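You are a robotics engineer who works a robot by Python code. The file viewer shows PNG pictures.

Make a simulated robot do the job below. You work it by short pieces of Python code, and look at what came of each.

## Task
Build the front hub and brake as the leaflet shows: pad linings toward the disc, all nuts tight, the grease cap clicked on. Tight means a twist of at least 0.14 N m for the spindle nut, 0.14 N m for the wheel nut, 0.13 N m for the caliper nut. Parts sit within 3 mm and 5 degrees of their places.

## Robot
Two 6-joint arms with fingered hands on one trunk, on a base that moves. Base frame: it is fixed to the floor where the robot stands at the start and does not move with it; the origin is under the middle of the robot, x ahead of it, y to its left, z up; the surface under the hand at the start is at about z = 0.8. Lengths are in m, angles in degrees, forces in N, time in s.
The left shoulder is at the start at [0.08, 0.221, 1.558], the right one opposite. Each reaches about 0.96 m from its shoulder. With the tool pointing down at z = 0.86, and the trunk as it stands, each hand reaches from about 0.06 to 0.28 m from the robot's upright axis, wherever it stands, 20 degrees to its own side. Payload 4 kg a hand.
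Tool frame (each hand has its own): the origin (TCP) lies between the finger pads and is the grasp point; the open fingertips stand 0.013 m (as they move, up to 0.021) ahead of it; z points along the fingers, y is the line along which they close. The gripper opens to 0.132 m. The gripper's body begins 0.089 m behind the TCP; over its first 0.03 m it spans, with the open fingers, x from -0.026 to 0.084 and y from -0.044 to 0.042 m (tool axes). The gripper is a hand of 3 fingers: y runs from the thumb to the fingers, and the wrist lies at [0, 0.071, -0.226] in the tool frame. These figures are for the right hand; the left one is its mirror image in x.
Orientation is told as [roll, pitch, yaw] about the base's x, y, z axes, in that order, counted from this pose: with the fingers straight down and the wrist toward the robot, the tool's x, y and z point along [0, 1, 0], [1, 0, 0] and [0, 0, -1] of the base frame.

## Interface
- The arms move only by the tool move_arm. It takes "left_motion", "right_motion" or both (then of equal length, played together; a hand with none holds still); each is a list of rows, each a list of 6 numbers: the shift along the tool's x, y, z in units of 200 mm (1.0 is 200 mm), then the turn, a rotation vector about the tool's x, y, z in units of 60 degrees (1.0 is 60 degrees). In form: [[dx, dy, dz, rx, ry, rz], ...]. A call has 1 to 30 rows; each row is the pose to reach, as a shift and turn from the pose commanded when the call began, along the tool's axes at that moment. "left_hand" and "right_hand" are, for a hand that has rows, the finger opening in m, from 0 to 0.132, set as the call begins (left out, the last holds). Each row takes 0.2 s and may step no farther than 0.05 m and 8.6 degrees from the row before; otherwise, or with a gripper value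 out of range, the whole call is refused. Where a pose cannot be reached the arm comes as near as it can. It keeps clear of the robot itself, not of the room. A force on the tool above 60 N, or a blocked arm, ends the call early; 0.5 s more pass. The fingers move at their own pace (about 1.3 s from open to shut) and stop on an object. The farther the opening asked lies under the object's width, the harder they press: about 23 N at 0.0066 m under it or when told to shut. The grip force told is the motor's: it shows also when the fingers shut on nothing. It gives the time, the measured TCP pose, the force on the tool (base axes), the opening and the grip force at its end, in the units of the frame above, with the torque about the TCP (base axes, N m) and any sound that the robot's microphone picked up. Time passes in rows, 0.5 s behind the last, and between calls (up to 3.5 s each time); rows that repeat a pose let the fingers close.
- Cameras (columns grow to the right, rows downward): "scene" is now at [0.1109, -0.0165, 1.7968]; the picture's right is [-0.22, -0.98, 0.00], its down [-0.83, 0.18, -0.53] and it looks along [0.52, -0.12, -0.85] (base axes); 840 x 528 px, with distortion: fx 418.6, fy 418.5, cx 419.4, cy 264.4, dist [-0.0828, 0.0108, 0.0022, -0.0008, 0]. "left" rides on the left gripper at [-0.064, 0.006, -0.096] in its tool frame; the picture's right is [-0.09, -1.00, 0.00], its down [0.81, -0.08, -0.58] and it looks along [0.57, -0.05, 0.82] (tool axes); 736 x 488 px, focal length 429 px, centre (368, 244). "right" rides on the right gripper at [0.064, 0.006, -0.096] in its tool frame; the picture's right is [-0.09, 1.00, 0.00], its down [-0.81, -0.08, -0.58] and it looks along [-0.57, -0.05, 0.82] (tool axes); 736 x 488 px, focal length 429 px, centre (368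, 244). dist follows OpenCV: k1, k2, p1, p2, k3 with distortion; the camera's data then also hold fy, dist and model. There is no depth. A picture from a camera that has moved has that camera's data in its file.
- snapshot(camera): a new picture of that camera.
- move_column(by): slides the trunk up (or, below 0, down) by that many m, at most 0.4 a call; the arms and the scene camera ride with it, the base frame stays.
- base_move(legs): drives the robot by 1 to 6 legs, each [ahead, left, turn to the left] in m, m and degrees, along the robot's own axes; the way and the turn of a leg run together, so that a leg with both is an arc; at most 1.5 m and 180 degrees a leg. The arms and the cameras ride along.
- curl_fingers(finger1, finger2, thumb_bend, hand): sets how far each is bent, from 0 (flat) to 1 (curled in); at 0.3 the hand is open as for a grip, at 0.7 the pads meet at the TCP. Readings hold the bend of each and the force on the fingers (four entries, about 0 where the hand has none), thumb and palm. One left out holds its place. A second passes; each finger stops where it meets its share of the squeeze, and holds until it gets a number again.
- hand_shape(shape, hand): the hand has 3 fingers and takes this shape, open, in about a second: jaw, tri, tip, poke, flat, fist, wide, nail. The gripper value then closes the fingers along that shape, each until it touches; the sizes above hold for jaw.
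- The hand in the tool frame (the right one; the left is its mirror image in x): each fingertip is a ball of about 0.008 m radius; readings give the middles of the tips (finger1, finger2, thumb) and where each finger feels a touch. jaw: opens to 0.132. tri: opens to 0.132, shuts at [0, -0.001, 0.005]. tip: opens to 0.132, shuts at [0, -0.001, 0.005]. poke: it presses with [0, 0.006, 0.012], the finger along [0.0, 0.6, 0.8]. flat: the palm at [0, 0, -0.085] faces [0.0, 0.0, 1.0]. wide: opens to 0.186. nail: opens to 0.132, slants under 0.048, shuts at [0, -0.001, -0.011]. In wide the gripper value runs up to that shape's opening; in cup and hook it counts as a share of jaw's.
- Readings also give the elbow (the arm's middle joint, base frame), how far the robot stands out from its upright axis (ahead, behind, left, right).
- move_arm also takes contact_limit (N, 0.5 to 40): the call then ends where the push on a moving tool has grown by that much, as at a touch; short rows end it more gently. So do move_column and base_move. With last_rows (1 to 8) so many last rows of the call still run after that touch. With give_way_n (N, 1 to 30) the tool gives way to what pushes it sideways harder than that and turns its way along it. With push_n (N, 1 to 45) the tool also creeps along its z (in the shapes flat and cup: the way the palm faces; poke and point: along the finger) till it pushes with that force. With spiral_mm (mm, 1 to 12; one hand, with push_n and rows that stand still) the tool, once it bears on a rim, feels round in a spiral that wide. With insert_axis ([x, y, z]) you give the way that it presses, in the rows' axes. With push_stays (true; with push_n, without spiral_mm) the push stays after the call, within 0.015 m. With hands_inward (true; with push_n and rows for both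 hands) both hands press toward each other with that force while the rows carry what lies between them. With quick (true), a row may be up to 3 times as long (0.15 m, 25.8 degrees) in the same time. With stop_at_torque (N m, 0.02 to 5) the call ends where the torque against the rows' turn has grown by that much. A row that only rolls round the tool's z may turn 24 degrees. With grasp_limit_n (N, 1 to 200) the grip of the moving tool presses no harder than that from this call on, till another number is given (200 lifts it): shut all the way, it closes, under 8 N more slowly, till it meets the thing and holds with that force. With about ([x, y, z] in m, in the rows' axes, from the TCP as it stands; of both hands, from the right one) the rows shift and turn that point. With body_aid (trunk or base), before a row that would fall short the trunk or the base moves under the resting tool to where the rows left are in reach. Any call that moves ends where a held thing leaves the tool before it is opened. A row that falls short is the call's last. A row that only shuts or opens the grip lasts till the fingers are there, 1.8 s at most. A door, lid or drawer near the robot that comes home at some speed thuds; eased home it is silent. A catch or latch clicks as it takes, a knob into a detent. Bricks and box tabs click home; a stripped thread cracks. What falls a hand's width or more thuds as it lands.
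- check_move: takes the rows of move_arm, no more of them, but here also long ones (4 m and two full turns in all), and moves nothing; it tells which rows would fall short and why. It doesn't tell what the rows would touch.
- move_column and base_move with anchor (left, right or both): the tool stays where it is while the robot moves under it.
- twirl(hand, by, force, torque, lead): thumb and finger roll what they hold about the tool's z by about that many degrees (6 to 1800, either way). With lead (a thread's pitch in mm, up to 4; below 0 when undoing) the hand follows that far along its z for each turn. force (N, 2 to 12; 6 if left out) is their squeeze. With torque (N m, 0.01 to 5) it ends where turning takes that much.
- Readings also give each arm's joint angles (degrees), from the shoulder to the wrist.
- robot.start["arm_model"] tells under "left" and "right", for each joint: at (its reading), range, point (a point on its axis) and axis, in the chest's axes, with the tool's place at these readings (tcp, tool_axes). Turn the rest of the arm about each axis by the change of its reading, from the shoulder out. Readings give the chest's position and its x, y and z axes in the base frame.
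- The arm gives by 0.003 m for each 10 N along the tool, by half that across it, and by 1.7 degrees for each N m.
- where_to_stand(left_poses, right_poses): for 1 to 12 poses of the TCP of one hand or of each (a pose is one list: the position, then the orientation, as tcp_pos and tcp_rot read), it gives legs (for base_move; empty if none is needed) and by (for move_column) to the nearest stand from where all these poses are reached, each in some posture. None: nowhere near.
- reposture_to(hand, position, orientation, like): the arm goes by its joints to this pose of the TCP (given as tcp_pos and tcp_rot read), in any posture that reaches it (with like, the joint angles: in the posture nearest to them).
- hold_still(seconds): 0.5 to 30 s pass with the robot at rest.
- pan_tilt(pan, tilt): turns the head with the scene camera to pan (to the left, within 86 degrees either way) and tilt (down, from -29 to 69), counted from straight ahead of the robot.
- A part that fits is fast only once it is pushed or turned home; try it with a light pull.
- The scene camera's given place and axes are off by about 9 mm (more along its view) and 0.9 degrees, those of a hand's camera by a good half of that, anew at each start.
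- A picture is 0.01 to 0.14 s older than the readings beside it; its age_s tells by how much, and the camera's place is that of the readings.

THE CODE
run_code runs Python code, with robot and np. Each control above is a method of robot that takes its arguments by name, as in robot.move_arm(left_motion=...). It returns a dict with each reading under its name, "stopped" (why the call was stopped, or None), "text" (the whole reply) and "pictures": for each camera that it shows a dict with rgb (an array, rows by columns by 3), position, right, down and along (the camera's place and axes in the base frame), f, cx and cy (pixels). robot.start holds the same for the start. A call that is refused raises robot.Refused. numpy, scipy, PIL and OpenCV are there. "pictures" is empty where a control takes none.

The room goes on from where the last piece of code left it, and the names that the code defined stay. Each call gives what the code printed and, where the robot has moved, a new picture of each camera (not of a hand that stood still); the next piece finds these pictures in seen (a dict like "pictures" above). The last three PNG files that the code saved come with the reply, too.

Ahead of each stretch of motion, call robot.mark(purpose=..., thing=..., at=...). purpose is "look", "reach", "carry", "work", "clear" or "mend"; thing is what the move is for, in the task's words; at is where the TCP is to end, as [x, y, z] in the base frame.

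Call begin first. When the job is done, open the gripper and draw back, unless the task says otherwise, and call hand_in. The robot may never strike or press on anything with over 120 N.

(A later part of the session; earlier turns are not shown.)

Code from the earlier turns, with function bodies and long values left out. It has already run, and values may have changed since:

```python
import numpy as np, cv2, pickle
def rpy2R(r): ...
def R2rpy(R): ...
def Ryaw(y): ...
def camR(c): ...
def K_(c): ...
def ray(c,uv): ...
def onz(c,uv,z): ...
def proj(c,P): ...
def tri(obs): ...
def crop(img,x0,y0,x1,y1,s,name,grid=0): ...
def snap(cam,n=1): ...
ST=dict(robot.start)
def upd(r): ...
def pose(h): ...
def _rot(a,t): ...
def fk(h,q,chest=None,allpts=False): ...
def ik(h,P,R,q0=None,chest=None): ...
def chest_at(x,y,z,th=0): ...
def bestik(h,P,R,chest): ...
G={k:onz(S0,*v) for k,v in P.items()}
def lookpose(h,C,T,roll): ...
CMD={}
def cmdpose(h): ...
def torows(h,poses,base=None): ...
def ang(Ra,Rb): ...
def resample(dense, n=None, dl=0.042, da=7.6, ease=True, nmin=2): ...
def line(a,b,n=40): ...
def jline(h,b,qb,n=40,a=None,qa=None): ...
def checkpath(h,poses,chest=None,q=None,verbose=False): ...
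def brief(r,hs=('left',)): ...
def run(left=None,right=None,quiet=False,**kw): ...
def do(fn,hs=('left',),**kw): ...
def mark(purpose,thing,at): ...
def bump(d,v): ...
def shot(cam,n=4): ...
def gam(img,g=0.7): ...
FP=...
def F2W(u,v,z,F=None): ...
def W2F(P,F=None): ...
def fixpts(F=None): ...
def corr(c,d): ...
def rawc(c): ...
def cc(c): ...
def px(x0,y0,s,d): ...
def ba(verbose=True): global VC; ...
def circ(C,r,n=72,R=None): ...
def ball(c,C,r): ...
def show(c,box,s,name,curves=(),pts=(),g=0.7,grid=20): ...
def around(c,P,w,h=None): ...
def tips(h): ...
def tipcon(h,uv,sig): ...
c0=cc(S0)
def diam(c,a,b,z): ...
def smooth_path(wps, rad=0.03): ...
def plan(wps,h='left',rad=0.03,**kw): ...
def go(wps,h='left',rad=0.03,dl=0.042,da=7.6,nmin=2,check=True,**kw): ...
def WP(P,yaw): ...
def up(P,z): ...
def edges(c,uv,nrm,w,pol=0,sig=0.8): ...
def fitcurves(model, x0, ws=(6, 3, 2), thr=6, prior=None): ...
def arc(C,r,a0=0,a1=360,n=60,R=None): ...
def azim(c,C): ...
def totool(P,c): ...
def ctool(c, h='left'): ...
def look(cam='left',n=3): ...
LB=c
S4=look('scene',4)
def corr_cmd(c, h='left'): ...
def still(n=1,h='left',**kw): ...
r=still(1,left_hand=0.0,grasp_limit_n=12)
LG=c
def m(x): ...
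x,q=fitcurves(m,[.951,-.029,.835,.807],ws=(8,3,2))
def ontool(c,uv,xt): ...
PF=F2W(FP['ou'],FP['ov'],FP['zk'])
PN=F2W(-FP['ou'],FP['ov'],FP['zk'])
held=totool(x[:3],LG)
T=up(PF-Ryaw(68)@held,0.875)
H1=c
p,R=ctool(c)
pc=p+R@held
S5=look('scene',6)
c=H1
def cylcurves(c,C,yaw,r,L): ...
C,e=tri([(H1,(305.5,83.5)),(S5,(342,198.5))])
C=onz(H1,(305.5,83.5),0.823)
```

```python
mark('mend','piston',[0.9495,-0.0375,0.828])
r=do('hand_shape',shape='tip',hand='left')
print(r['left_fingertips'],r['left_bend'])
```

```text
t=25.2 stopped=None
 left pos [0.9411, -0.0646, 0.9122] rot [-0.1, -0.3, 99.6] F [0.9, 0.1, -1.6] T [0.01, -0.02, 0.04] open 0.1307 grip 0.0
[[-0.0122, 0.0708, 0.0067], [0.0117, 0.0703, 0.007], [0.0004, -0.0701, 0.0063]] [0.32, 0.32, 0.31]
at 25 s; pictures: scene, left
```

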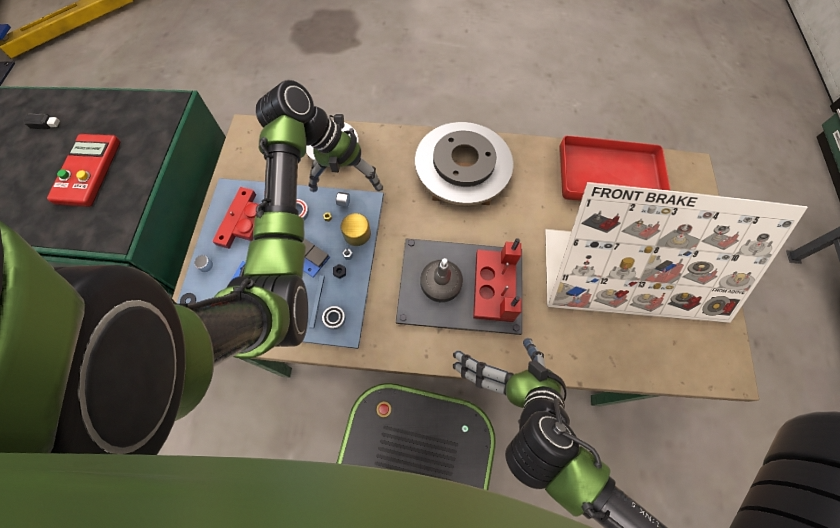

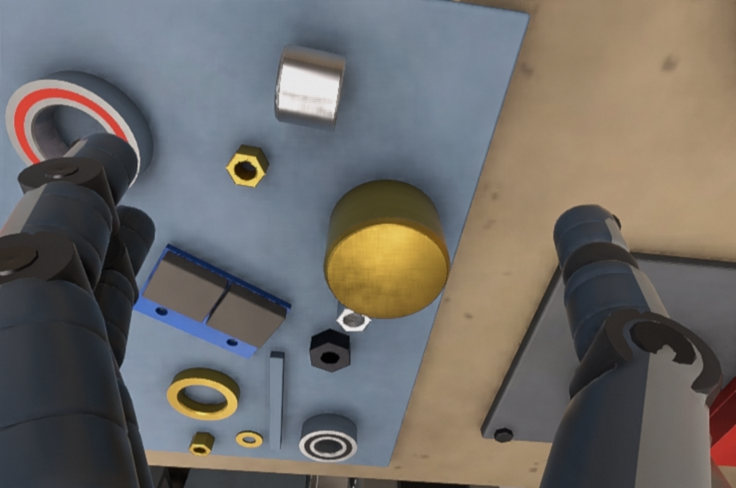

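```python
C=np.array([0.9495,-0.0375,0.8235])
mark('mend','piston',C+[0,-0.008+0.02,0.02])
T=np.array([0.9500,-0.018,0.875])
r=go([WP(T,92)],left_hand=0.07,nmin=4)
print(r['left_fingertips'])
c=look(); H2=c; S6=look('scene',4)
def cylmodel(c,C,yaw,r,L):
    a=np.array([np.cos(np.radians(yaw)),np.sin(np.radians(yaw)),0]); b=np.cross([0,0,1],a)
    v=c['position']-C; v=v-a*(v@a); D=np.linalg.norm(v); v/=D; w=np.cross(a,v); out=[]
    t=np.linspace(-.4,.4,25)[:,None]*L*a
    for s in(1,-1): out.append((c,C+t+r*(v*r/D+s*w*np.sqrt(1-(r/D)**2)),0))
    for s in(1,-1): out.append((c,arc(C+s*a*L/2,r-.0008,-65,65,25,np.c_[v,w,a]),0))
    return out
x,q=fitcurves(lambda x:cylmodel(H2,np.r_[x[:2],.8235],x[2],x[3],x[4]),[.9495,-.0375,92,.0155,.026],ws=(7,4,2),thr=3);print(x,q)
show(c,around(c,C,90),7,'a.png',[m_[1] for m_ in cylmodel(H2,np.r_[x[:2],.8235],*x[2:])],grid=10)
```

```text
t=26.6 stopped=None
 left pos [0.9491, -0.0169, 0.875] rot [-0.3, 0.1, 92.0] F [0.0, 0.3, -0.2] T [-0.01, 0.02, 0.0] open 0.0723 grip 4.6
 left joints allow a turn about the tool's z of: [20.0, -90.0]
[[-0.0122, 0.0451, 0.0052], [0.0126, 0.0436, 0.0052], [-0.0003, -0.0435, 0.0044]]
[ 0.9507 -0.0384 93.2234  0.0137  0.0246] inl 75/100 med 0.22
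at 27 s; pictures: scene, left, a.png
```

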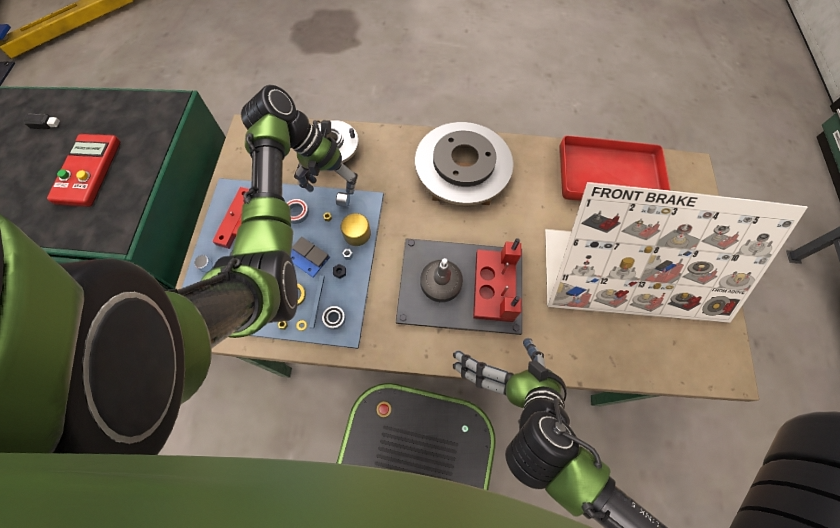

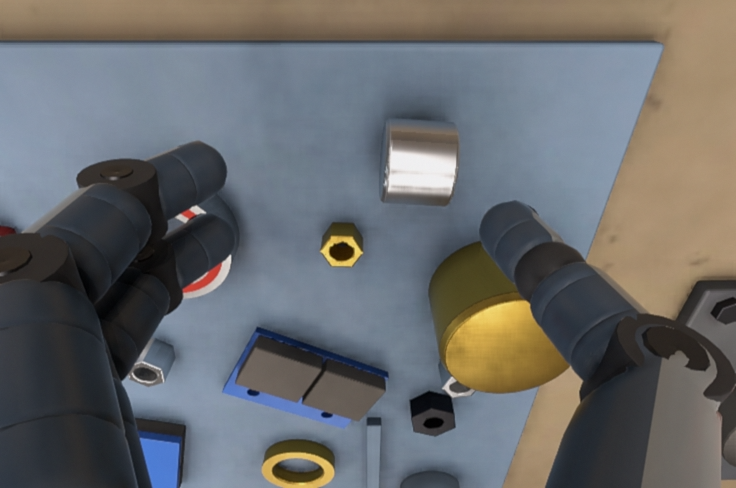

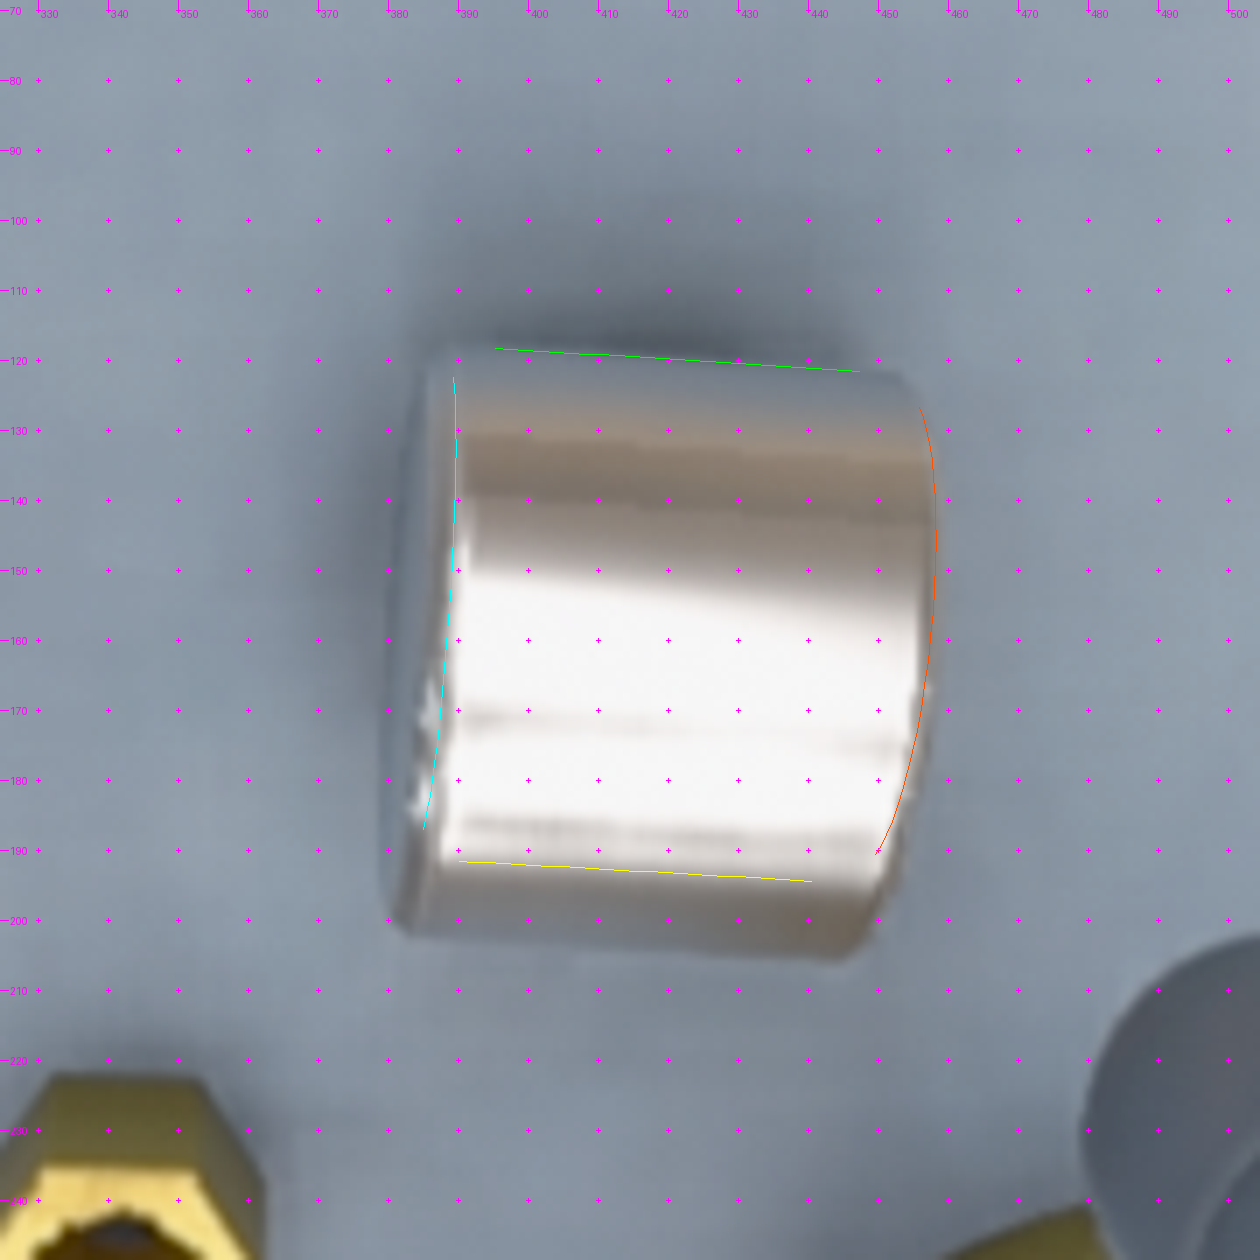

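```python
def bis(c,a,b):
    d=ray(c,a)[0]+ray(c,b)[0]; d/=np.linalg.norm(d); return d,np.arccos(ray(c,a)[0]@d)
d,h=bis(H2,(421,119.5),(416.5,204.3)); C=H2['position']+d*(0.8235-H2['position'][2])/d[2]
print(C,'r',np.sin(h)*np.linalg.norm(C-H2['position']))
yl=onz(H2,(385,165),0.8375); yr=onz(H2,(458,170),0.8375); print(yl,yr)
yaw=93.2; a=np.array([np.cos(np.radians(yaw)),np.sin(np.radians(yaw)),0])
C=C+a*(((yl+yr)/2-C)@a); L=abs((yl-yr)@a); print(C,L,corr_cmd(H2))
L=0.026; zm=0.808
Pv=up(C+a*L/2,zm)
def ballc(th,h):
    t=np.radians(th); u=np.array([-L-0.0075,h])
    return Pv+a*(u[0]*np.cos(t)+u[1]*np.sin(t))+np.array([0,0,-u[0]*np.sin(t)+u[1]*np.cos(t)])
Rt=Ryaw(yaw); thumb=np.array([0,-0.0435,0.0044]); dcmd=corr_cmd(H2)
tc=lambda b:(b-Rt@thumb-dcmd,Rt)
b0=ballc(0,0.0255)
ps=resample(smooth_path([cmdpose('left'),tc(b0-a*0.005+[0,0,0.012]),tc(b0-a*0.004)],0.01),dl=0.02)
ps+=[tc(ballc(th,0.0255+0.003*th/50)) for th in (0,6,13,21,29,37,44,50)]
e=ps[-1][0]; ps+=[(e+a*0.003+[0,0,0.004],Rt),(e+[0,0,0.012],Rt)]
for p,_ in ps: print(p)
print(checkpath('left',ps))
mark('mend','piston',ps[-1][0])
run(left=ps)
c=look(); H3=c
```

```text
[ 0.9484 -0.0391  0.8235] r 0.01607072601468041
[ 0.9522 -0.0248  0.8375] [ 0.9534 -0.0509  0.8375]
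[ 0.9483 -0.0381  0.8235] 0.02613863735269197 [-0.0011  0.0016 -0.0005]
[ 0.9489 -0.0207  0.8568]
[ 0.9484 -0.0207  0.8384]
[ 0.9482 -0.0167  0.8384]
[ 0.948  -0.0139  0.8422]
[ 0.9478 -0.01    0.8461]
[ 0.9475 -0.0049  0.8499]
[0.9472 0.0006 0.853 ]
[0.9469 0.0067 0.8552]
[0.9466 0.0122 0.8565]
[0.9463 0.017  0.8569]
[0.9461 0.02   0.8609]
[0.9463 0.017  0.8689]
{'err': np.float64(0.0), 'margin': np.float64(11.9), 'jump': np.float64(4.6), 'elbow': 64, 'q': array([  23.,   23.,    0.,   67.,   38., -103.,   75.])}
t=29.7 stopped=None
 left pos [0.9454, 0.0167, 0.8693] rot [-0.4, 0.2, 93.0] F [0.9, -0.1, -0.1] T [-0.02, -0.04, -0.02] open 0.0695 grip 0.0
 left joints allow a turn about the tool's z of: [20.0, -90.0]
at 30 s; pictures: scene, left
```

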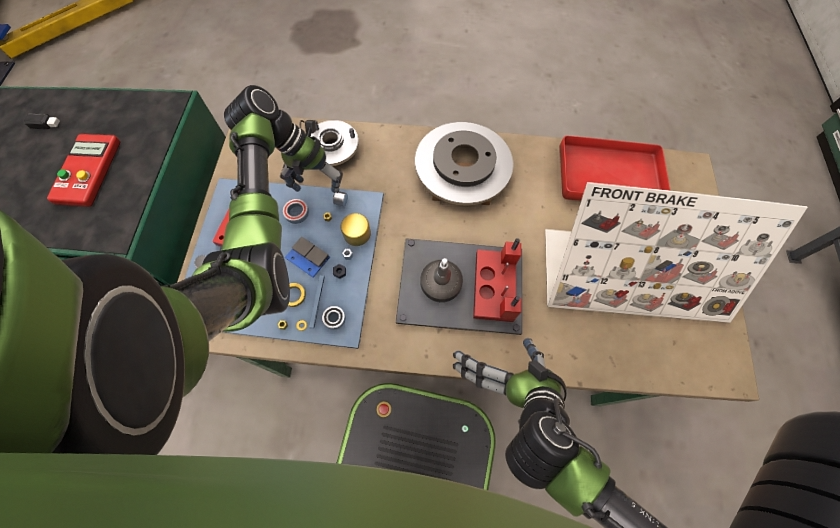

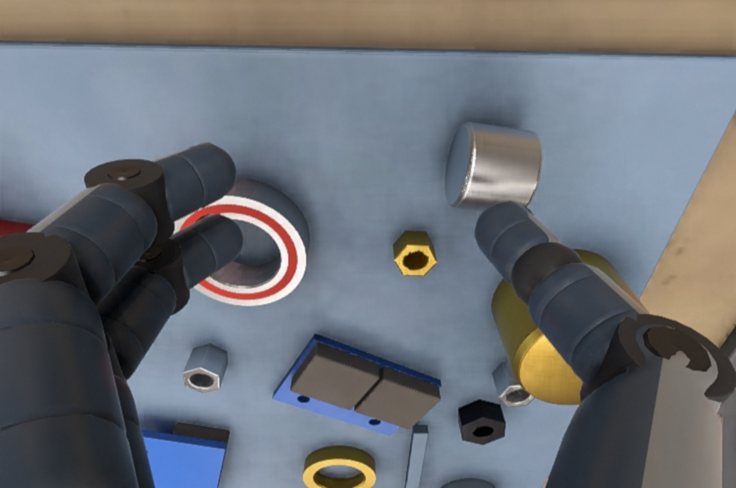

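```python
crop(gam(H3['rgb']),425,100,565,230,8,'a.png',10)
S7=look('scene',4)
def m(x):
    o=[]
    for c in (H1,H2,LB):
        a=azim(c,x[:3]); o+=[(c,arc(up(x,x[3]),x[4],a-50,a+50),0)]
    for c in (H1,LB):
        a=azim(c,x[:3]); o+=[(c,arc(x[:3],x[4]-.002,a+130,a+230),0)]
    for c in (S4,c0):
        a=azim(c,x[:3]); o+=[(c,arc(x[:3],x[4]-.002,a+110,a+250),0),(c,arc(up(x,x[3]),x[4],a-60,a+60),0)]
    return o
x,q=fitcurves(m,[.879,-.093,.852,.808,.031],ws=(6,4,2));print('cap',x,q); G['cap']=x[:3]
show(LB,around(LB,x[:3]-[0,0,.02],100),6,'b.png',[circ(x[:3],x[4]-.002),circ(up(x,x[3]),x[4])])
def Rgrip(axyaw,alpha,rho):
    # closing line across the lying piston; wrist leans by alpha toward the end at -axis
    a=np.array([np.cos(np.radians(axyaw)),np.sin(np.radians(axyaw)),0]); R=Ryaw(axyaw+90)
    return _rot(a,rho)@_rot(R[:,1],-alpha)@R
for axyaw in (97,80,65,50,35):
  for alpha in (30,):
    for rho in (-15,0,15):
        R=Rgrip(axyaw,alpha,rho); o=ik('left',np.array([.948,-.031,.8235]),R,[15,20,0,70,20,-60,150])
        print(axyaw,alpha,rho,np.round(R[:,2],2),np.round(o[0]),round(o[1],1))
```

```text
cap [ 0.8768 -0.0926  0.8509  0.8072  0.0313] inl 384/540 med 0.23
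97 30 -15 [ 0.16  0.52 -0.84] [  5.  -1.   0.  87. -16. -32. 172.] 61.6
97 30 0 [-0.06  0.5  -0.87] [  2.   7.   0.  81. -19. -49. 172.] 47.5
97 30 15 [-0.28  0.47 -0.84] [ -0.  16.   0.  70. -21. -61. 172.] 32.6
80 30 -15 [ 0.31  0.45 -0.84] [  2.  -3.   0.  86. -21. -24. 172.] 13.6
80 30 0 [ 0.09  0.49 -0.87] [ -2.   4.   0.  81. -25. -42. 172.] 1.2
80 30 15 [-0.13  0.53 -0.84] [ -3.  12.   0.  73. -23. -55. 166.] 0.0
65 30 -15 [ 0.41  0.36 -0.84] [  6.  -5.   0.  87.  14. -21. 131.] 0.0
65 30 0 [ 0.21  0.45 -0.87] [  2.   0.   0.  85.  -4. -37. 144.] 0.0
65 30 15 [ 0.01  0.55 -0.84] [ -1.   7.   0.  79. -12. -52. 146.] 0.0
50 30 -15 [ 0.49  0.24 -0.84] [ 13.  -6.   0.  87.  49. -33.  89.] 0.0
50 30 0 [ 0.32  0.38 -0.87] [  7.  -2.   0.  87.  19. -40. 112.] 0.0
50 30 15 [ 0.15  0.53 -0.84] [  2.   4.   0.  83.   1. -51. 123.] 0.0
35 30 -15 [ 0.54  0.1  -0.84] [ 20.  -3.   0.  85.  60. -51.  70.] 0.0
35 30 0 [ 0.41  0.29 -0.87] [ 13.  -2.   0.  87.  36. -50.  86.] 0.0
35 30 15 [ 0.28  0.47 -0.84] [  5.   2.   0.  86.  15. -54. 100.] 0.0
at 30 s; pictures: a.png, b.png
```

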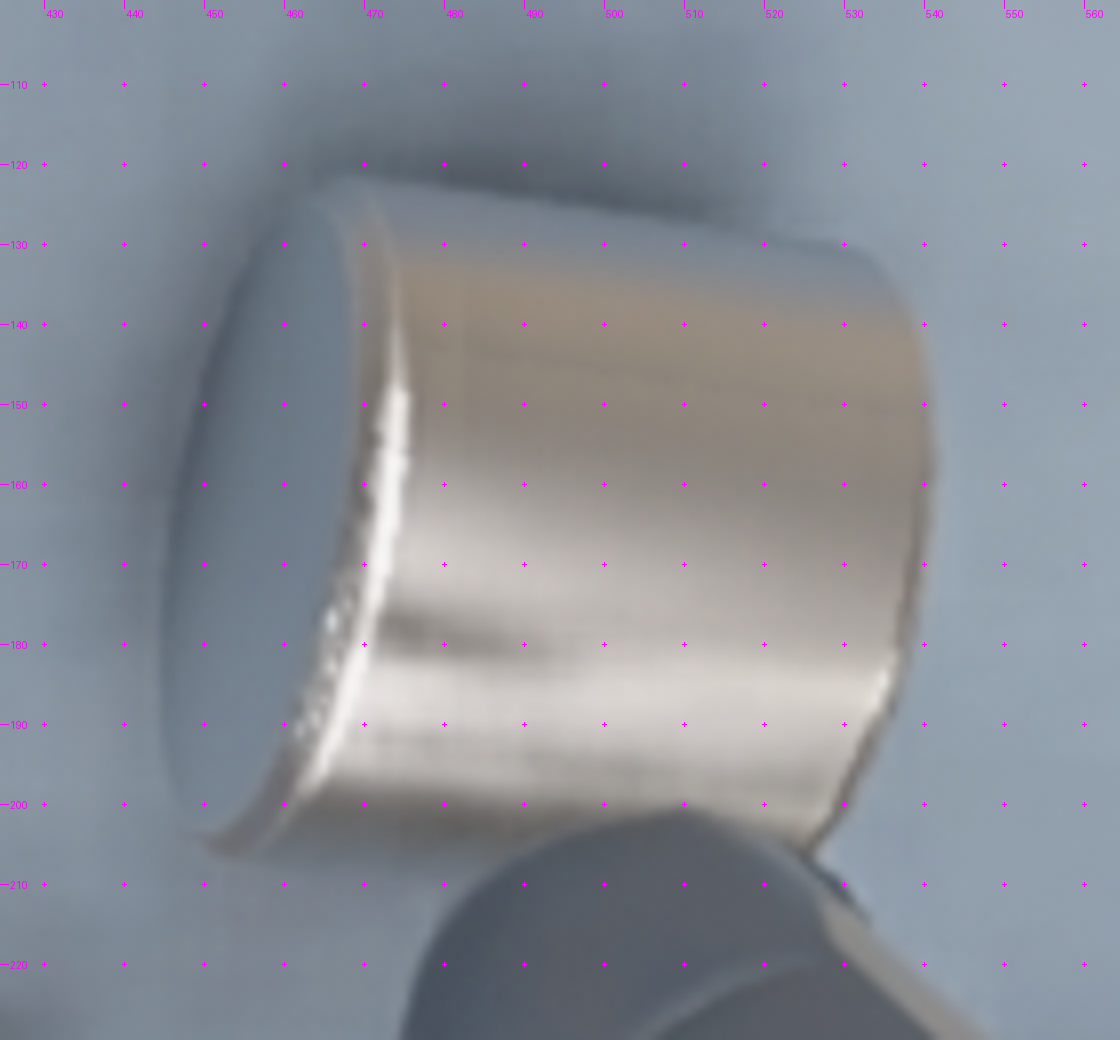

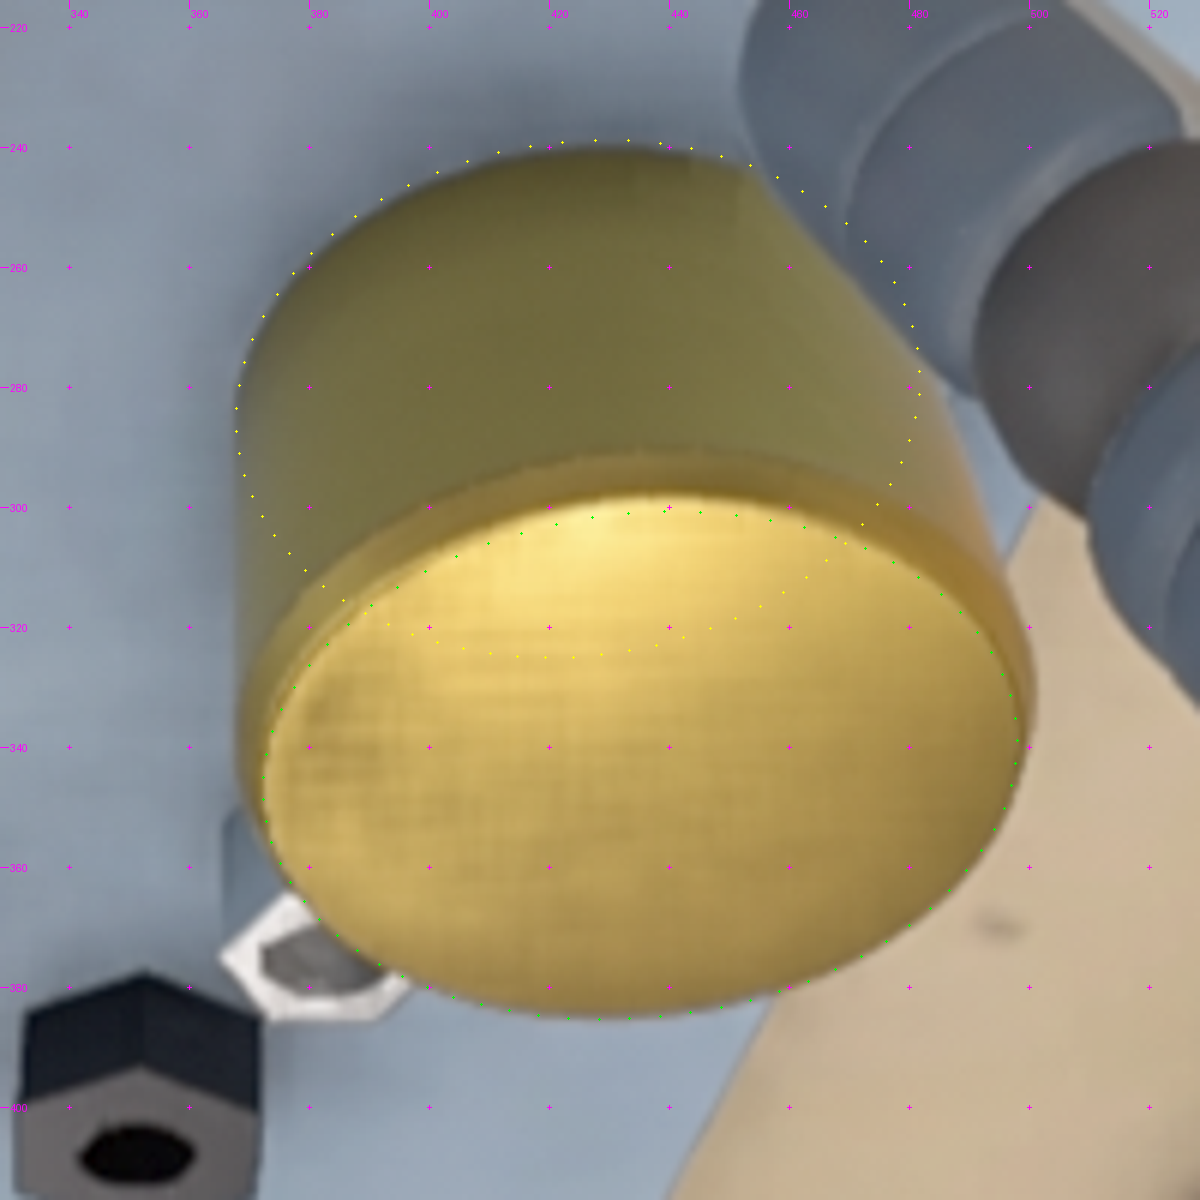

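```python
n=np.cross(ray(H3,(470,122.0))[0],ray(H3,(526,129.6))[0]); a=np.cross(n,[0,0,1]); a/=np.linalg.norm(a); a*=np.sign(a[1]); print('yaw',np.degrees(np.arctan2(a[1],a[0])))
Cf=onz(H3,(457,164.5),0.8235); print(Cf)
def m(x):
    a=np.array([np.cos(np.radians(x[2])),np.sin(np.radians(x[2])),0]); b=np.cross([0,0,1],a); R=np.c_[b,[0,0,1],a]; C=np.r_[x[:2],.8235]
    return [(H3,arc(C,x[3],n=80,R=R),0),cylmodel(H3,C-a*.013,x[2],.0157,.026)[0],(H3,arc(C-a*.0247,.0156,40,150,30,R=R),0)]
x,q=fitcurves(m,[Cf[0],Cf[1],np.degrees(np.arctan2(a[1],a[0])),.0143],ws=(3,2),thr=2,prior=[.002,.002,.5,.0005]);print(x,q)
show(H3,(425,100,565,230),8,'a.png',[k[1] for k in m(x)],grid=10)
print(ST['left_fingertips'],corr_cmd(H3))
```

```text
yaw 90.20091672776886
[ 0.9488 -0.0194  0.8235]
[ 0.9489 -0.0188 90.2595  0.015 ] inl 81/135 med 0.30
[[-0.0117, 0.0431, 0.006], [0.0119, 0.0439, 0.0063], [-0.0003, -0.0435, 0.0044]] [-0.0007 -0.0001  0.0008]
at 30 s; pictures: a.png
```

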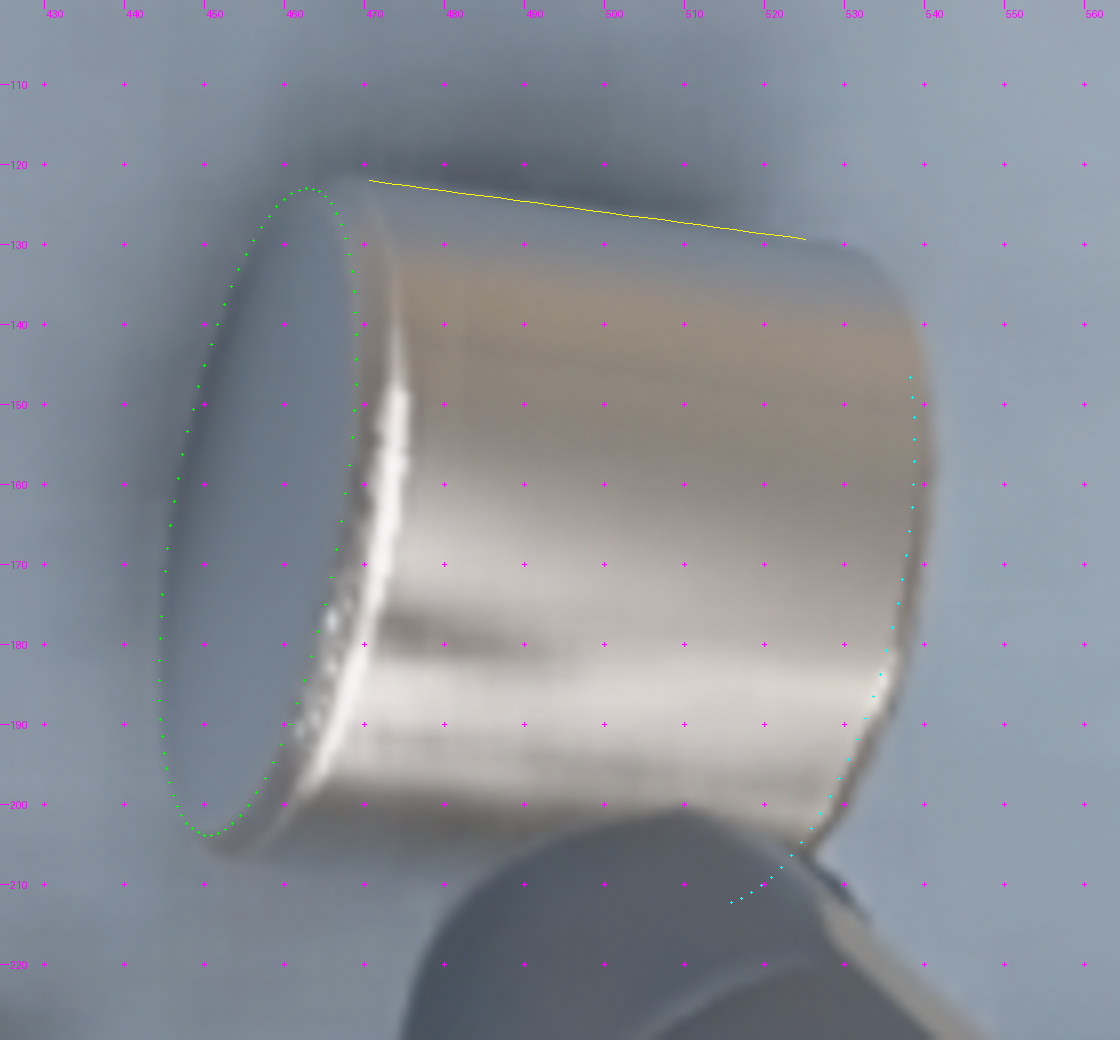

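```python
Rt=Ryaw(90.3); a=Rt[:,1]
T=np.array([0.9489,-0.019,0.8437])-a*0.005-Rt@np.array([0,0.0435,0.006])-corr_cmd(H3)*[1,1,0]
mark('mend','piston',T)
go([(up(T,0.867),Rt),(up(T,0.856),Rt)],rad=0.012,dl=0.03)
r=run(left=[(up(T,z),Rt) for z in np.arange(0.854,0.8435,-0.002)],contact_limit=3)
print(r['left_fingertips'],r['left_finger forces'])
```

```text
t=31.2 stopped=None
 left pos [0.9501, -0.0666, 0.8561] rot [-0.1, -0.1, 90.5] F [-0.4, 0.7, 0.0] T [-0.01, 0.0, 0.0] open 0.0695 grip 0.0
 left joints allow a turn about the tool's z of: [30.0, -90.0]
t=32.6 stopped=stopped in row 5 (left hand): the force on the tool changed by as much as was asked; the commanded pose now lies on the row's line, as far along as the tool got
 left pos [0.9502, -0.0681, 0.8524] rot [-0.2, -0.2, 90.5] F [0.3, -0.2, 0.9] T [0.04, -0.04, -0.03] open 0.0697 grip 0.2
 left_touch: [[-0.0075, 0.0456, 0.0155], -, -]
 left joints allow a turn about the tool's z of: [30.0, -90.0]
 stopped in row 5 (left hand): the force on the tool changed by as much as was asked; the commanded pose now lies on the row's line, as far along as the tool got
[[-0.0113, 0.043, 0.0067], [0.0126, 0.0423, 0.0046], [-0.0003, -0.0435, 0.0044]] [1.2, 0.0, 0.1, 0.0, 0.0, 0.0]
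at 33 s; pictures: scene, left
```

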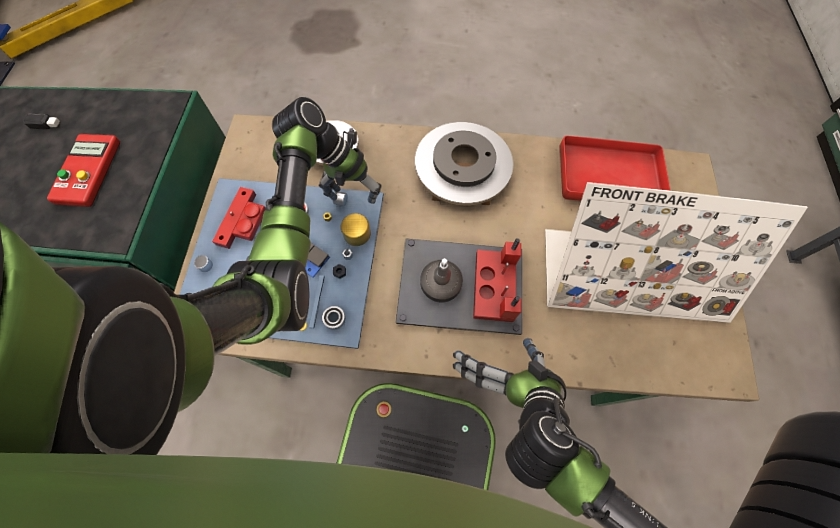

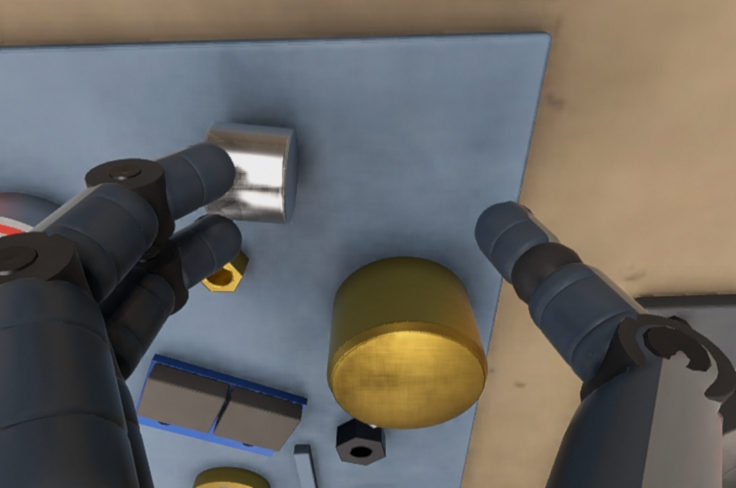

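```python
p0=pose('left')[0]+[0.0005,0.0005,0]
arcp=[(0,-1),(0,-1.5),(2,-1.5),(5,-1.3),(9,-1.4),(13,-1.9),(17,-2.9),(21,-4.4),(25,-6.5),(28.5,-9),(31.5,-11.5)]
ps=[(p0+a*y/1000+[0,0,z/1000],Rt) for y,z in arcp]
mark('mend','piston',ps[-1][0])
r=run(left=ps,push_n=4)
print(r['left_fingertips'],r['left_finger forces'])
```

```text
t=35.5 stopped=None
 left pos [0.9498, -0.0355, 0.8356] rot [-0.3, 0.4, 89.9] F [-0.1, -0.8, 0.1] T [0.01, 0.02, 0.01] open 0.0697 grip 0.0
 left joints allow a turn about the tool's z of: [40.0, -90.0]
[[-0.0129, 0.0429, 0.0056], [0.0126, 0.0423, 0.0046], [-0.0003, -0.0435, 0.0044]] [0.0, 0.0, 0.0, 0.1, 0.0, 0.0]
at 35 s; pictures: scene, left
```

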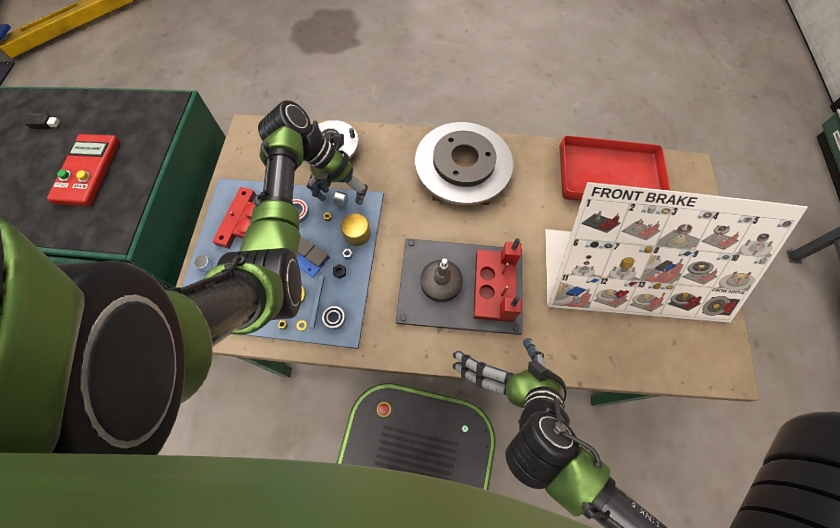

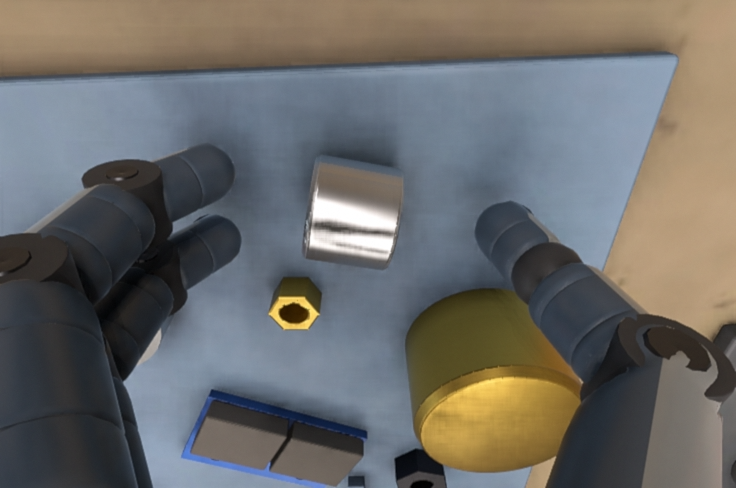

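```python
CMD.clear()
H4=look()
crop(gam(H4['rgb']),285,140,425,285,8,'a.png',10)
def Rplace(yaw,tilt):
    R=Ryaw(yaw); return _rot(R[:,1],tilt)@R
for yaw in (140,155,170,185,200):
    R=Rplace(yaw,45); P=np.array([.955,-.03,.826]); o=ik('left',P,R,[25,25,0,70,45,-90,110])
    print(yaw,np.round(R[:,0],2),np.round(o[0]),round(o[1],1),'cam corner',P+R@[-.084,0,-.089])
for axyaw in (70,60,50):
    for rho in (0,6):
        R=Rgrip(axyaw,30,rho); P=np.array([.962,-.02,.8235]); o=ik('left',P,R,[15,20,0,70,20,-60,150])
        J=[P+R@np.array(v) for v in ([.012,.056,-.045],[.012,.046,-.014],[-.012,.046,-.014],[-.012,.031,.005],[.012,.031,.005])]
        print(axyaw,rho,np.round(o[0]),round(o[1],1),[np.round(j,3).tolist() for j in J])
```

```text
140 [-0.45 -0.54  0.71] [ 25.  46.   0.  12.  54. -78. 110.] 28.9 cam corner [1.0336 0.0637 0.8295]
155 [-0.3  -0.64  0.71] [ 27.  44.   0.  12.  61. -73. 116.] 10.2 cam corner [1.0067 0.0809 0.8295]
170 [-0.12 -0.7   0.71] [ 29.  30.   0.  36.  62. -70. 132.] 0.0 cam corner [0.9762 0.0905 0.8295]
185 [ 0.06 -0.7   0.71] [ 30.  19.   0.  55.  61. -61. 146.] 0.0 cam corner [0.9443 0.0919 0.8295]
200 [ 0.24 -0.66  0.71] [ 30.  11.   0.  67.  57. -50. 159.] 0.0 cam corner [0.9132 0.085  0.8295]
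70 0 [  2.   3.   0.  81. -10. -37. 152.] 0.0 [[0.898, -0.032, 0.856], [0.913, -0.021, 0.83], [0.92, -0.001, 0.842], [0.937, 0.003, 0.825], [0.93, -0.017, 0.813]]
70 6 [  1.   6.   0.  79. -12. -44. 152.] 0.0 [[0.902, -0.033, 0.862], [0.914, -0.021, 0.834], [0.922, -0.002, 0.846], [0.938, 0.003, 0.828], [0.929, -0.017, 0.816]]
60 0 [  5.   2.   0.  84.   6. -37. 130.] 0.0 [[0.897, -0.02, 0.856], [0.913, -0.012, 0.83], [0.924, 0.006, 0.842], [0.942, 0.007, 0.825], [0.931, -0.011, 0.813]]
60 6 [  3.   4.   0.  82.  -0. -43. 134.] 0.0 [[0.9, -0.022, 0.862], [0.914, -0.013, 0.834], [0.926, 0.005, 0.846], [0.942, 0.006, 0.828], [0.93, -0.011, 0.816]]
50 0 [  9.   1.   0.  85.  21. -40. 110.] 0.0 [[0.898, -0.009, 0.856], [0.916, -0.004, 0.83], [0.929, 0.012, 0.842], [0.947, 0.01, 0.825], [0.933, -0.006, 0.813]]
50 6 [  6.   3.   0.  83.  12. -44. 115.] 0.0 [[0.901, -0.012, 0.862], [0.916, -0.004, 0.834], [0.931, 0.011, 0.846], [0.947, 0.01, 0.828], [0.932, -0.006, 0.816]]
at 35 s; pictures: a.png
```

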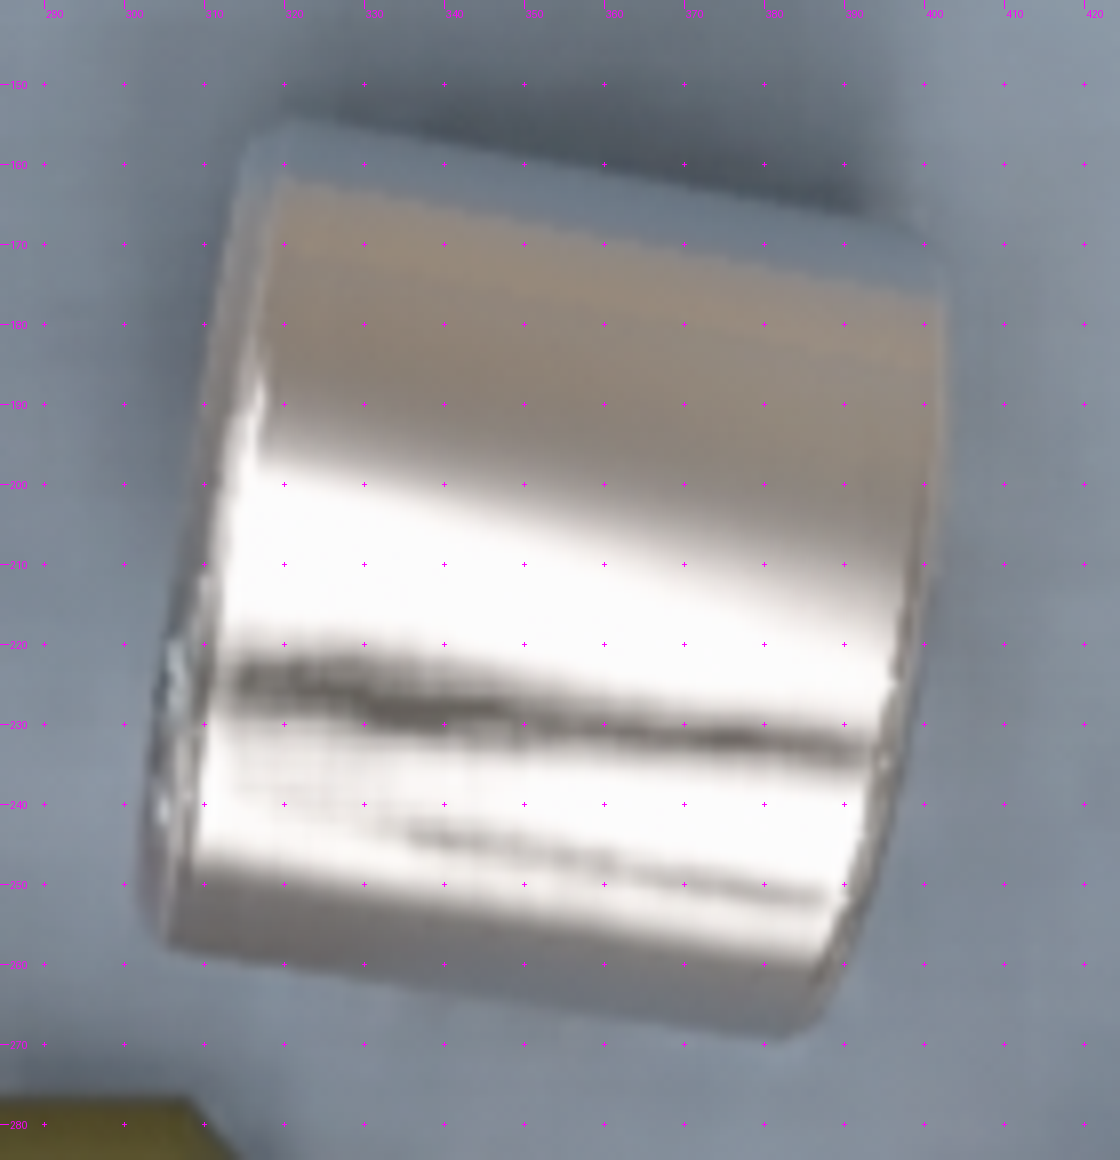

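```python
def lying(c,s1,s2,e1,e2,zc=0.8235):
    n1=np.cross(ray(c,s1[0])[0],ray(c,s1[1])[0]); n2=np.cross(ray(c,s2[0])[0],ray(c,s2[1])[0]); n1/=np.linalg.norm(n1); n2/=np.linalg.norm(n2)
    if n1@n2<0:n2=-n2
    n=n1+n2; a=np.cross(n,[0,0,1]); a/=np.linalg.norm(a); a*=np.sign(a[1])
    d=np.cross(a,n); d/=np.linalg.norm(d); C=c['position']+d*(zc-c['position'][2])/d[2]
    r=np.linalg.norm(C-c['position'])*np.sin(np.arccos(n1@n2)/2)
    v=(c['position']-C)/np.linalg.norm(c['position']-C); ys=[]
    for e in(e1,e2):
        dd=ray(c,e)[0]; p=c['position']+dd*((C+v*.0145-c['position'])@v)/(dd@v); ys.append((p-C)@a)
    return C+a*np.mean(ys),np.degrees(np.arctan2(a[1],a[0])),r,abs(ys[0]-ys[1])
C,yw,r_,L_=lying(H4,((325,154.6),(390,166.5)),((310,259),(378,269.5)),(306.5,210),(399.5,220)); print(C,yw,r_,L_)
print('mat edge',onz(H4,(200,72),.808),onz(H4,(500,61),.808))
dc=corr_cmd(H4); print(dc)
Rt=Ryaw(yw)
T=C+[0,0,0.0062]-dc*0.5
mark('mend','piston',T)
run(left=resample(line(cmdpose('left'),(T,Rt)),3),left_hand=0.05)
r=still(1,left_hand=0.0,grasp_limit_n=15); print(r['left_fingertips'])
```

```text
[ 0.9469 -0.0325  0.8235] 83.42775220791681 0.016176047684205427 0.02613726693481063
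mat edge [0.9815 0.0135 0.808 ] [ 0.9917 -0.0725  0.808 ]
[0.     0.0002 0.0004]
t=36.7 stopped=None
 left pos [0.948, -0.033, 0.8285] rot [0.3, -0.1, 83.6] F [0.5, 0.7, 0.4] T [0.02, 0.0, -0.02] open 0.0497 grip 0.0
 left joints allow a turn about the tool's z of: [40.0, -100.0]
t=38.6 stopped=None
 left pos [0.9481, -0.033, 0.8283] rot [0.3, 0.0, 83.6] F [-0.4, -0.3, 0.1] T [-0.02, -0.02, -0.01] open 0.0226 grip 15.2
 left_mean force: [-0.09, 0.1, 0.07]
 left_touch: [[-0.0122, 0.0155, 0.005], [0.0111, 0.0138, 0.0044], [0.0, -0.0121, 0.0039]]
 right_mean force: [0.09, -0.03, 0.08]
 left joints allow a turn about the tool's z of: [40.0, -100.0]
[[-0.0118, 0.0202, 0.005], [0.0116, 0.0193, 0.0051], [0.0003, -0.0177, 0.0027]]
at 39 s; pictures: scene, left
```

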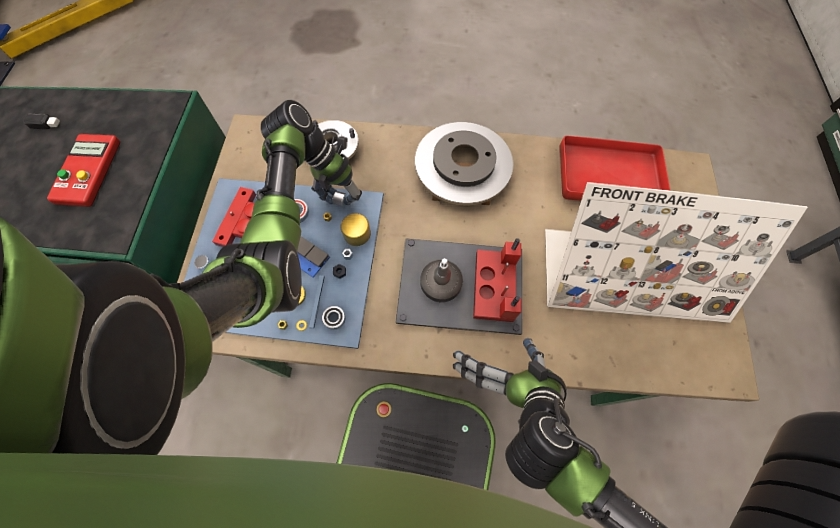

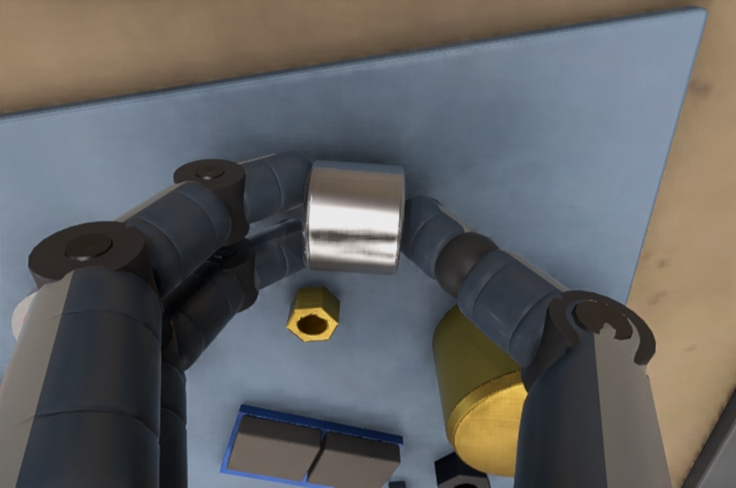

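```python
p=cmdpose('left')[0]; T=np.array([0.966,-0.031,p[2]])
mark('mend','piston',T)
run(left=[WP(p+[0.001,0,0.003],82),WP(p*.6+T*.4+[0,0,0.005],77),WP(p*.2+T*.8+[0,0,0.004],70),WP(T+[0,0,0.001],66),WP(T,66)])
still(1,left_hand=0.05)
Rg=Rgrip(66,30,3); Pg=np.array([0.966,-0.030,0.8245])
Ph=Pg-Rg[:,2]*0.04
mark('mend','piston',Ph)
ps=resample(smooth_path([cmdpose('left'),WP(T+[0,0,0.02],70)],0.01),2,ease=False)
a_=WP(T+[0,0,0.034],76); qa=ik('left',*a_)[0]; qb=ik('left',Ph,Rg,[3,5,0,82,0,-42,143])[0]
d=jline('left',(Ph,Rg),qb,a=a_,qa=qa); l=line(a_,(Ph,Rg))
d=[(l_[0]+[0,0,0.008*np.sin(np.pi*i/39)],d_[1]) for i,(l_,d_) in enumerate(zip(l,d))]
ps=ps+resample([ps[-1]]+d)
cp=checkpath('left',ps,verbose=True); t=robot.check_move(left_motion=torows('left',ps))['text']; print(cp,t)
assert cp['err']<1 and t.startswith('every')
r=run(left=ps); print(r['left_fingertips'])
H5=look()
```

```text
t=39.9 stopped=None
 left pos [0.9659, -0.031, 0.8292] rot [0.3, 0.0, 66.1] F [0.3, 0.4, -1.6] T [0.01, 0.02, -0.02] open 0.0226 grip 15.0
 left_touch: [[-0.0121, 0.0159, 0.0058], [0.0107, 0.0135, 0.0051], [0.0002, -0.0113, 0.0039]]
 left joints allow a turn about the tool's z of: [230.0, -110.0]
t=41.1 stopped=None
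 left pos [0.9656, -0.0309, 0.8295] rot [0.4, 0.1, 66.0] F [0.8, -0.1, 0.4] T [-0.02, 0.01, -0.02] open 0.0491 grip 0.1
 left_mean force: [-0.1, 0.15, -0.32]
 right_mean force: [0.3, -0.24, -0.03]
 left joints allow a turn about the tool's z of: [230.0, -110.0]
[ 0.966  -0.031   0.8395] [ 0.  0. 68.] [  16.   30.    0.   51.   32. -106.   54.] 0.0
[ 0.966  -0.031   0.8495] [ 0.  0. 70.] [  16.   29.    0.   55.   33. -107.   57.] 0.0
[ 0.966  -0.031   0.8588] [ 0.  0. 74.] [  16.   28.    0.   58.   35. -107.   62.] 0.0
[ 0.9657 -0.0319  0.8645] [ 1. -3. 80.] [  15.   26.    0.   63.   33. -105.   69.] 0.0
[ 0.9652 -0.0331  0.8659] [ 2. -8. 85.] [  13.   24.    0.   66.   31. -102.   76.] 0.0
[ 0.9648 -0.0343  0.8671] [  2. -12.  91.] [ 12.  23.   0.  69.  27. -99.  83.] 0.0
[ 0.9643 -0.0356  0.8682] [  1. -16.  97.] [ 10.  21.   0.  72.  24. -95.  90.] 0.0
[ 0.9639 -0.0369  0.8689] [ -1. -19. 104.] [  8.  20.   0.  74.  20. -91.  96.] 0.0
[ 0.9634 -0.0383  0.8694] [ -4. -22. 111.] [  6.  18.   0.  76.  17. -87. 103.] 0.0
[ 0.9629 -0.0397  0.8694] [ -8. -23. 119.] [  5.  17.   0.  78.  13. -83. 109.] 0.0
[ 0.9624 -0.0411  0.8689] [-12. -23. 126.] [  3.  15.   0.  80.   9. -78. 116.] 0.0
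[ 0.9618 -0.0426  0.8679] [-17. -22. 134.] [  2.  13.   0.  82.   5. -73. 122.] 0.0
[ 0.9613 -0.0441  0.8664] [-21. -19. 141.] [  1.  11.   0.  84.   2. -68. 129.] 0.0
[ 0.9608 -0.0456  0.8644] [-25. -15. 147.] [ -0.   8.   0.  86.  -2. -62. 135.] 0.0
[ 0.9602 -0.0471  0.8621] [-28. -10. 152.] [ -1.   6.   0.  87.  -6. -55. 141.] 0.0
[ 0.9597 -0.0484  0.8601] [-29.  -6. 155.] [ -1.   4.   0.  89.  -8. -50. 147.] 0.0
[ 0.9595 -0.049   0.8591] [-30.  -3. 156.] [ -2.   3.   0.  89.  -9. -47. 149.] 0.0
{'err': np.float64(0.0), 'margin': np.float64(7.7), 'jump': np.float64(7.5), 'elbow': 51, 'q': array([ -2.,   3.,   0.,  89.,  -9., -47., 149.])} every row is in reach
left fingertips at the last pose, as now bent (base frame): [[0.935, -0.024, 0.863], [0.926, -0.042, 0.85], [0.991, -0.06, 0.854]]
t=45.7 stopped=None
 left pos [0.9588, -0.0482, 0.8583] rot [-30.0, -3.3, 156.2] F [-0.8, -0.2, -0.1] T [0.0, 0.02, 0.01] open 0.0491 grip 0.0
 left joints allow a turn about the tool's z of: [130.0, -10.0]
[[-0.0126, 0.0331, 0.0051], [0.0116, 0.0333, 0.0065], [-0.0001, -0.0339, 0.0041]]
at 46 s; pictures: scene, left
```

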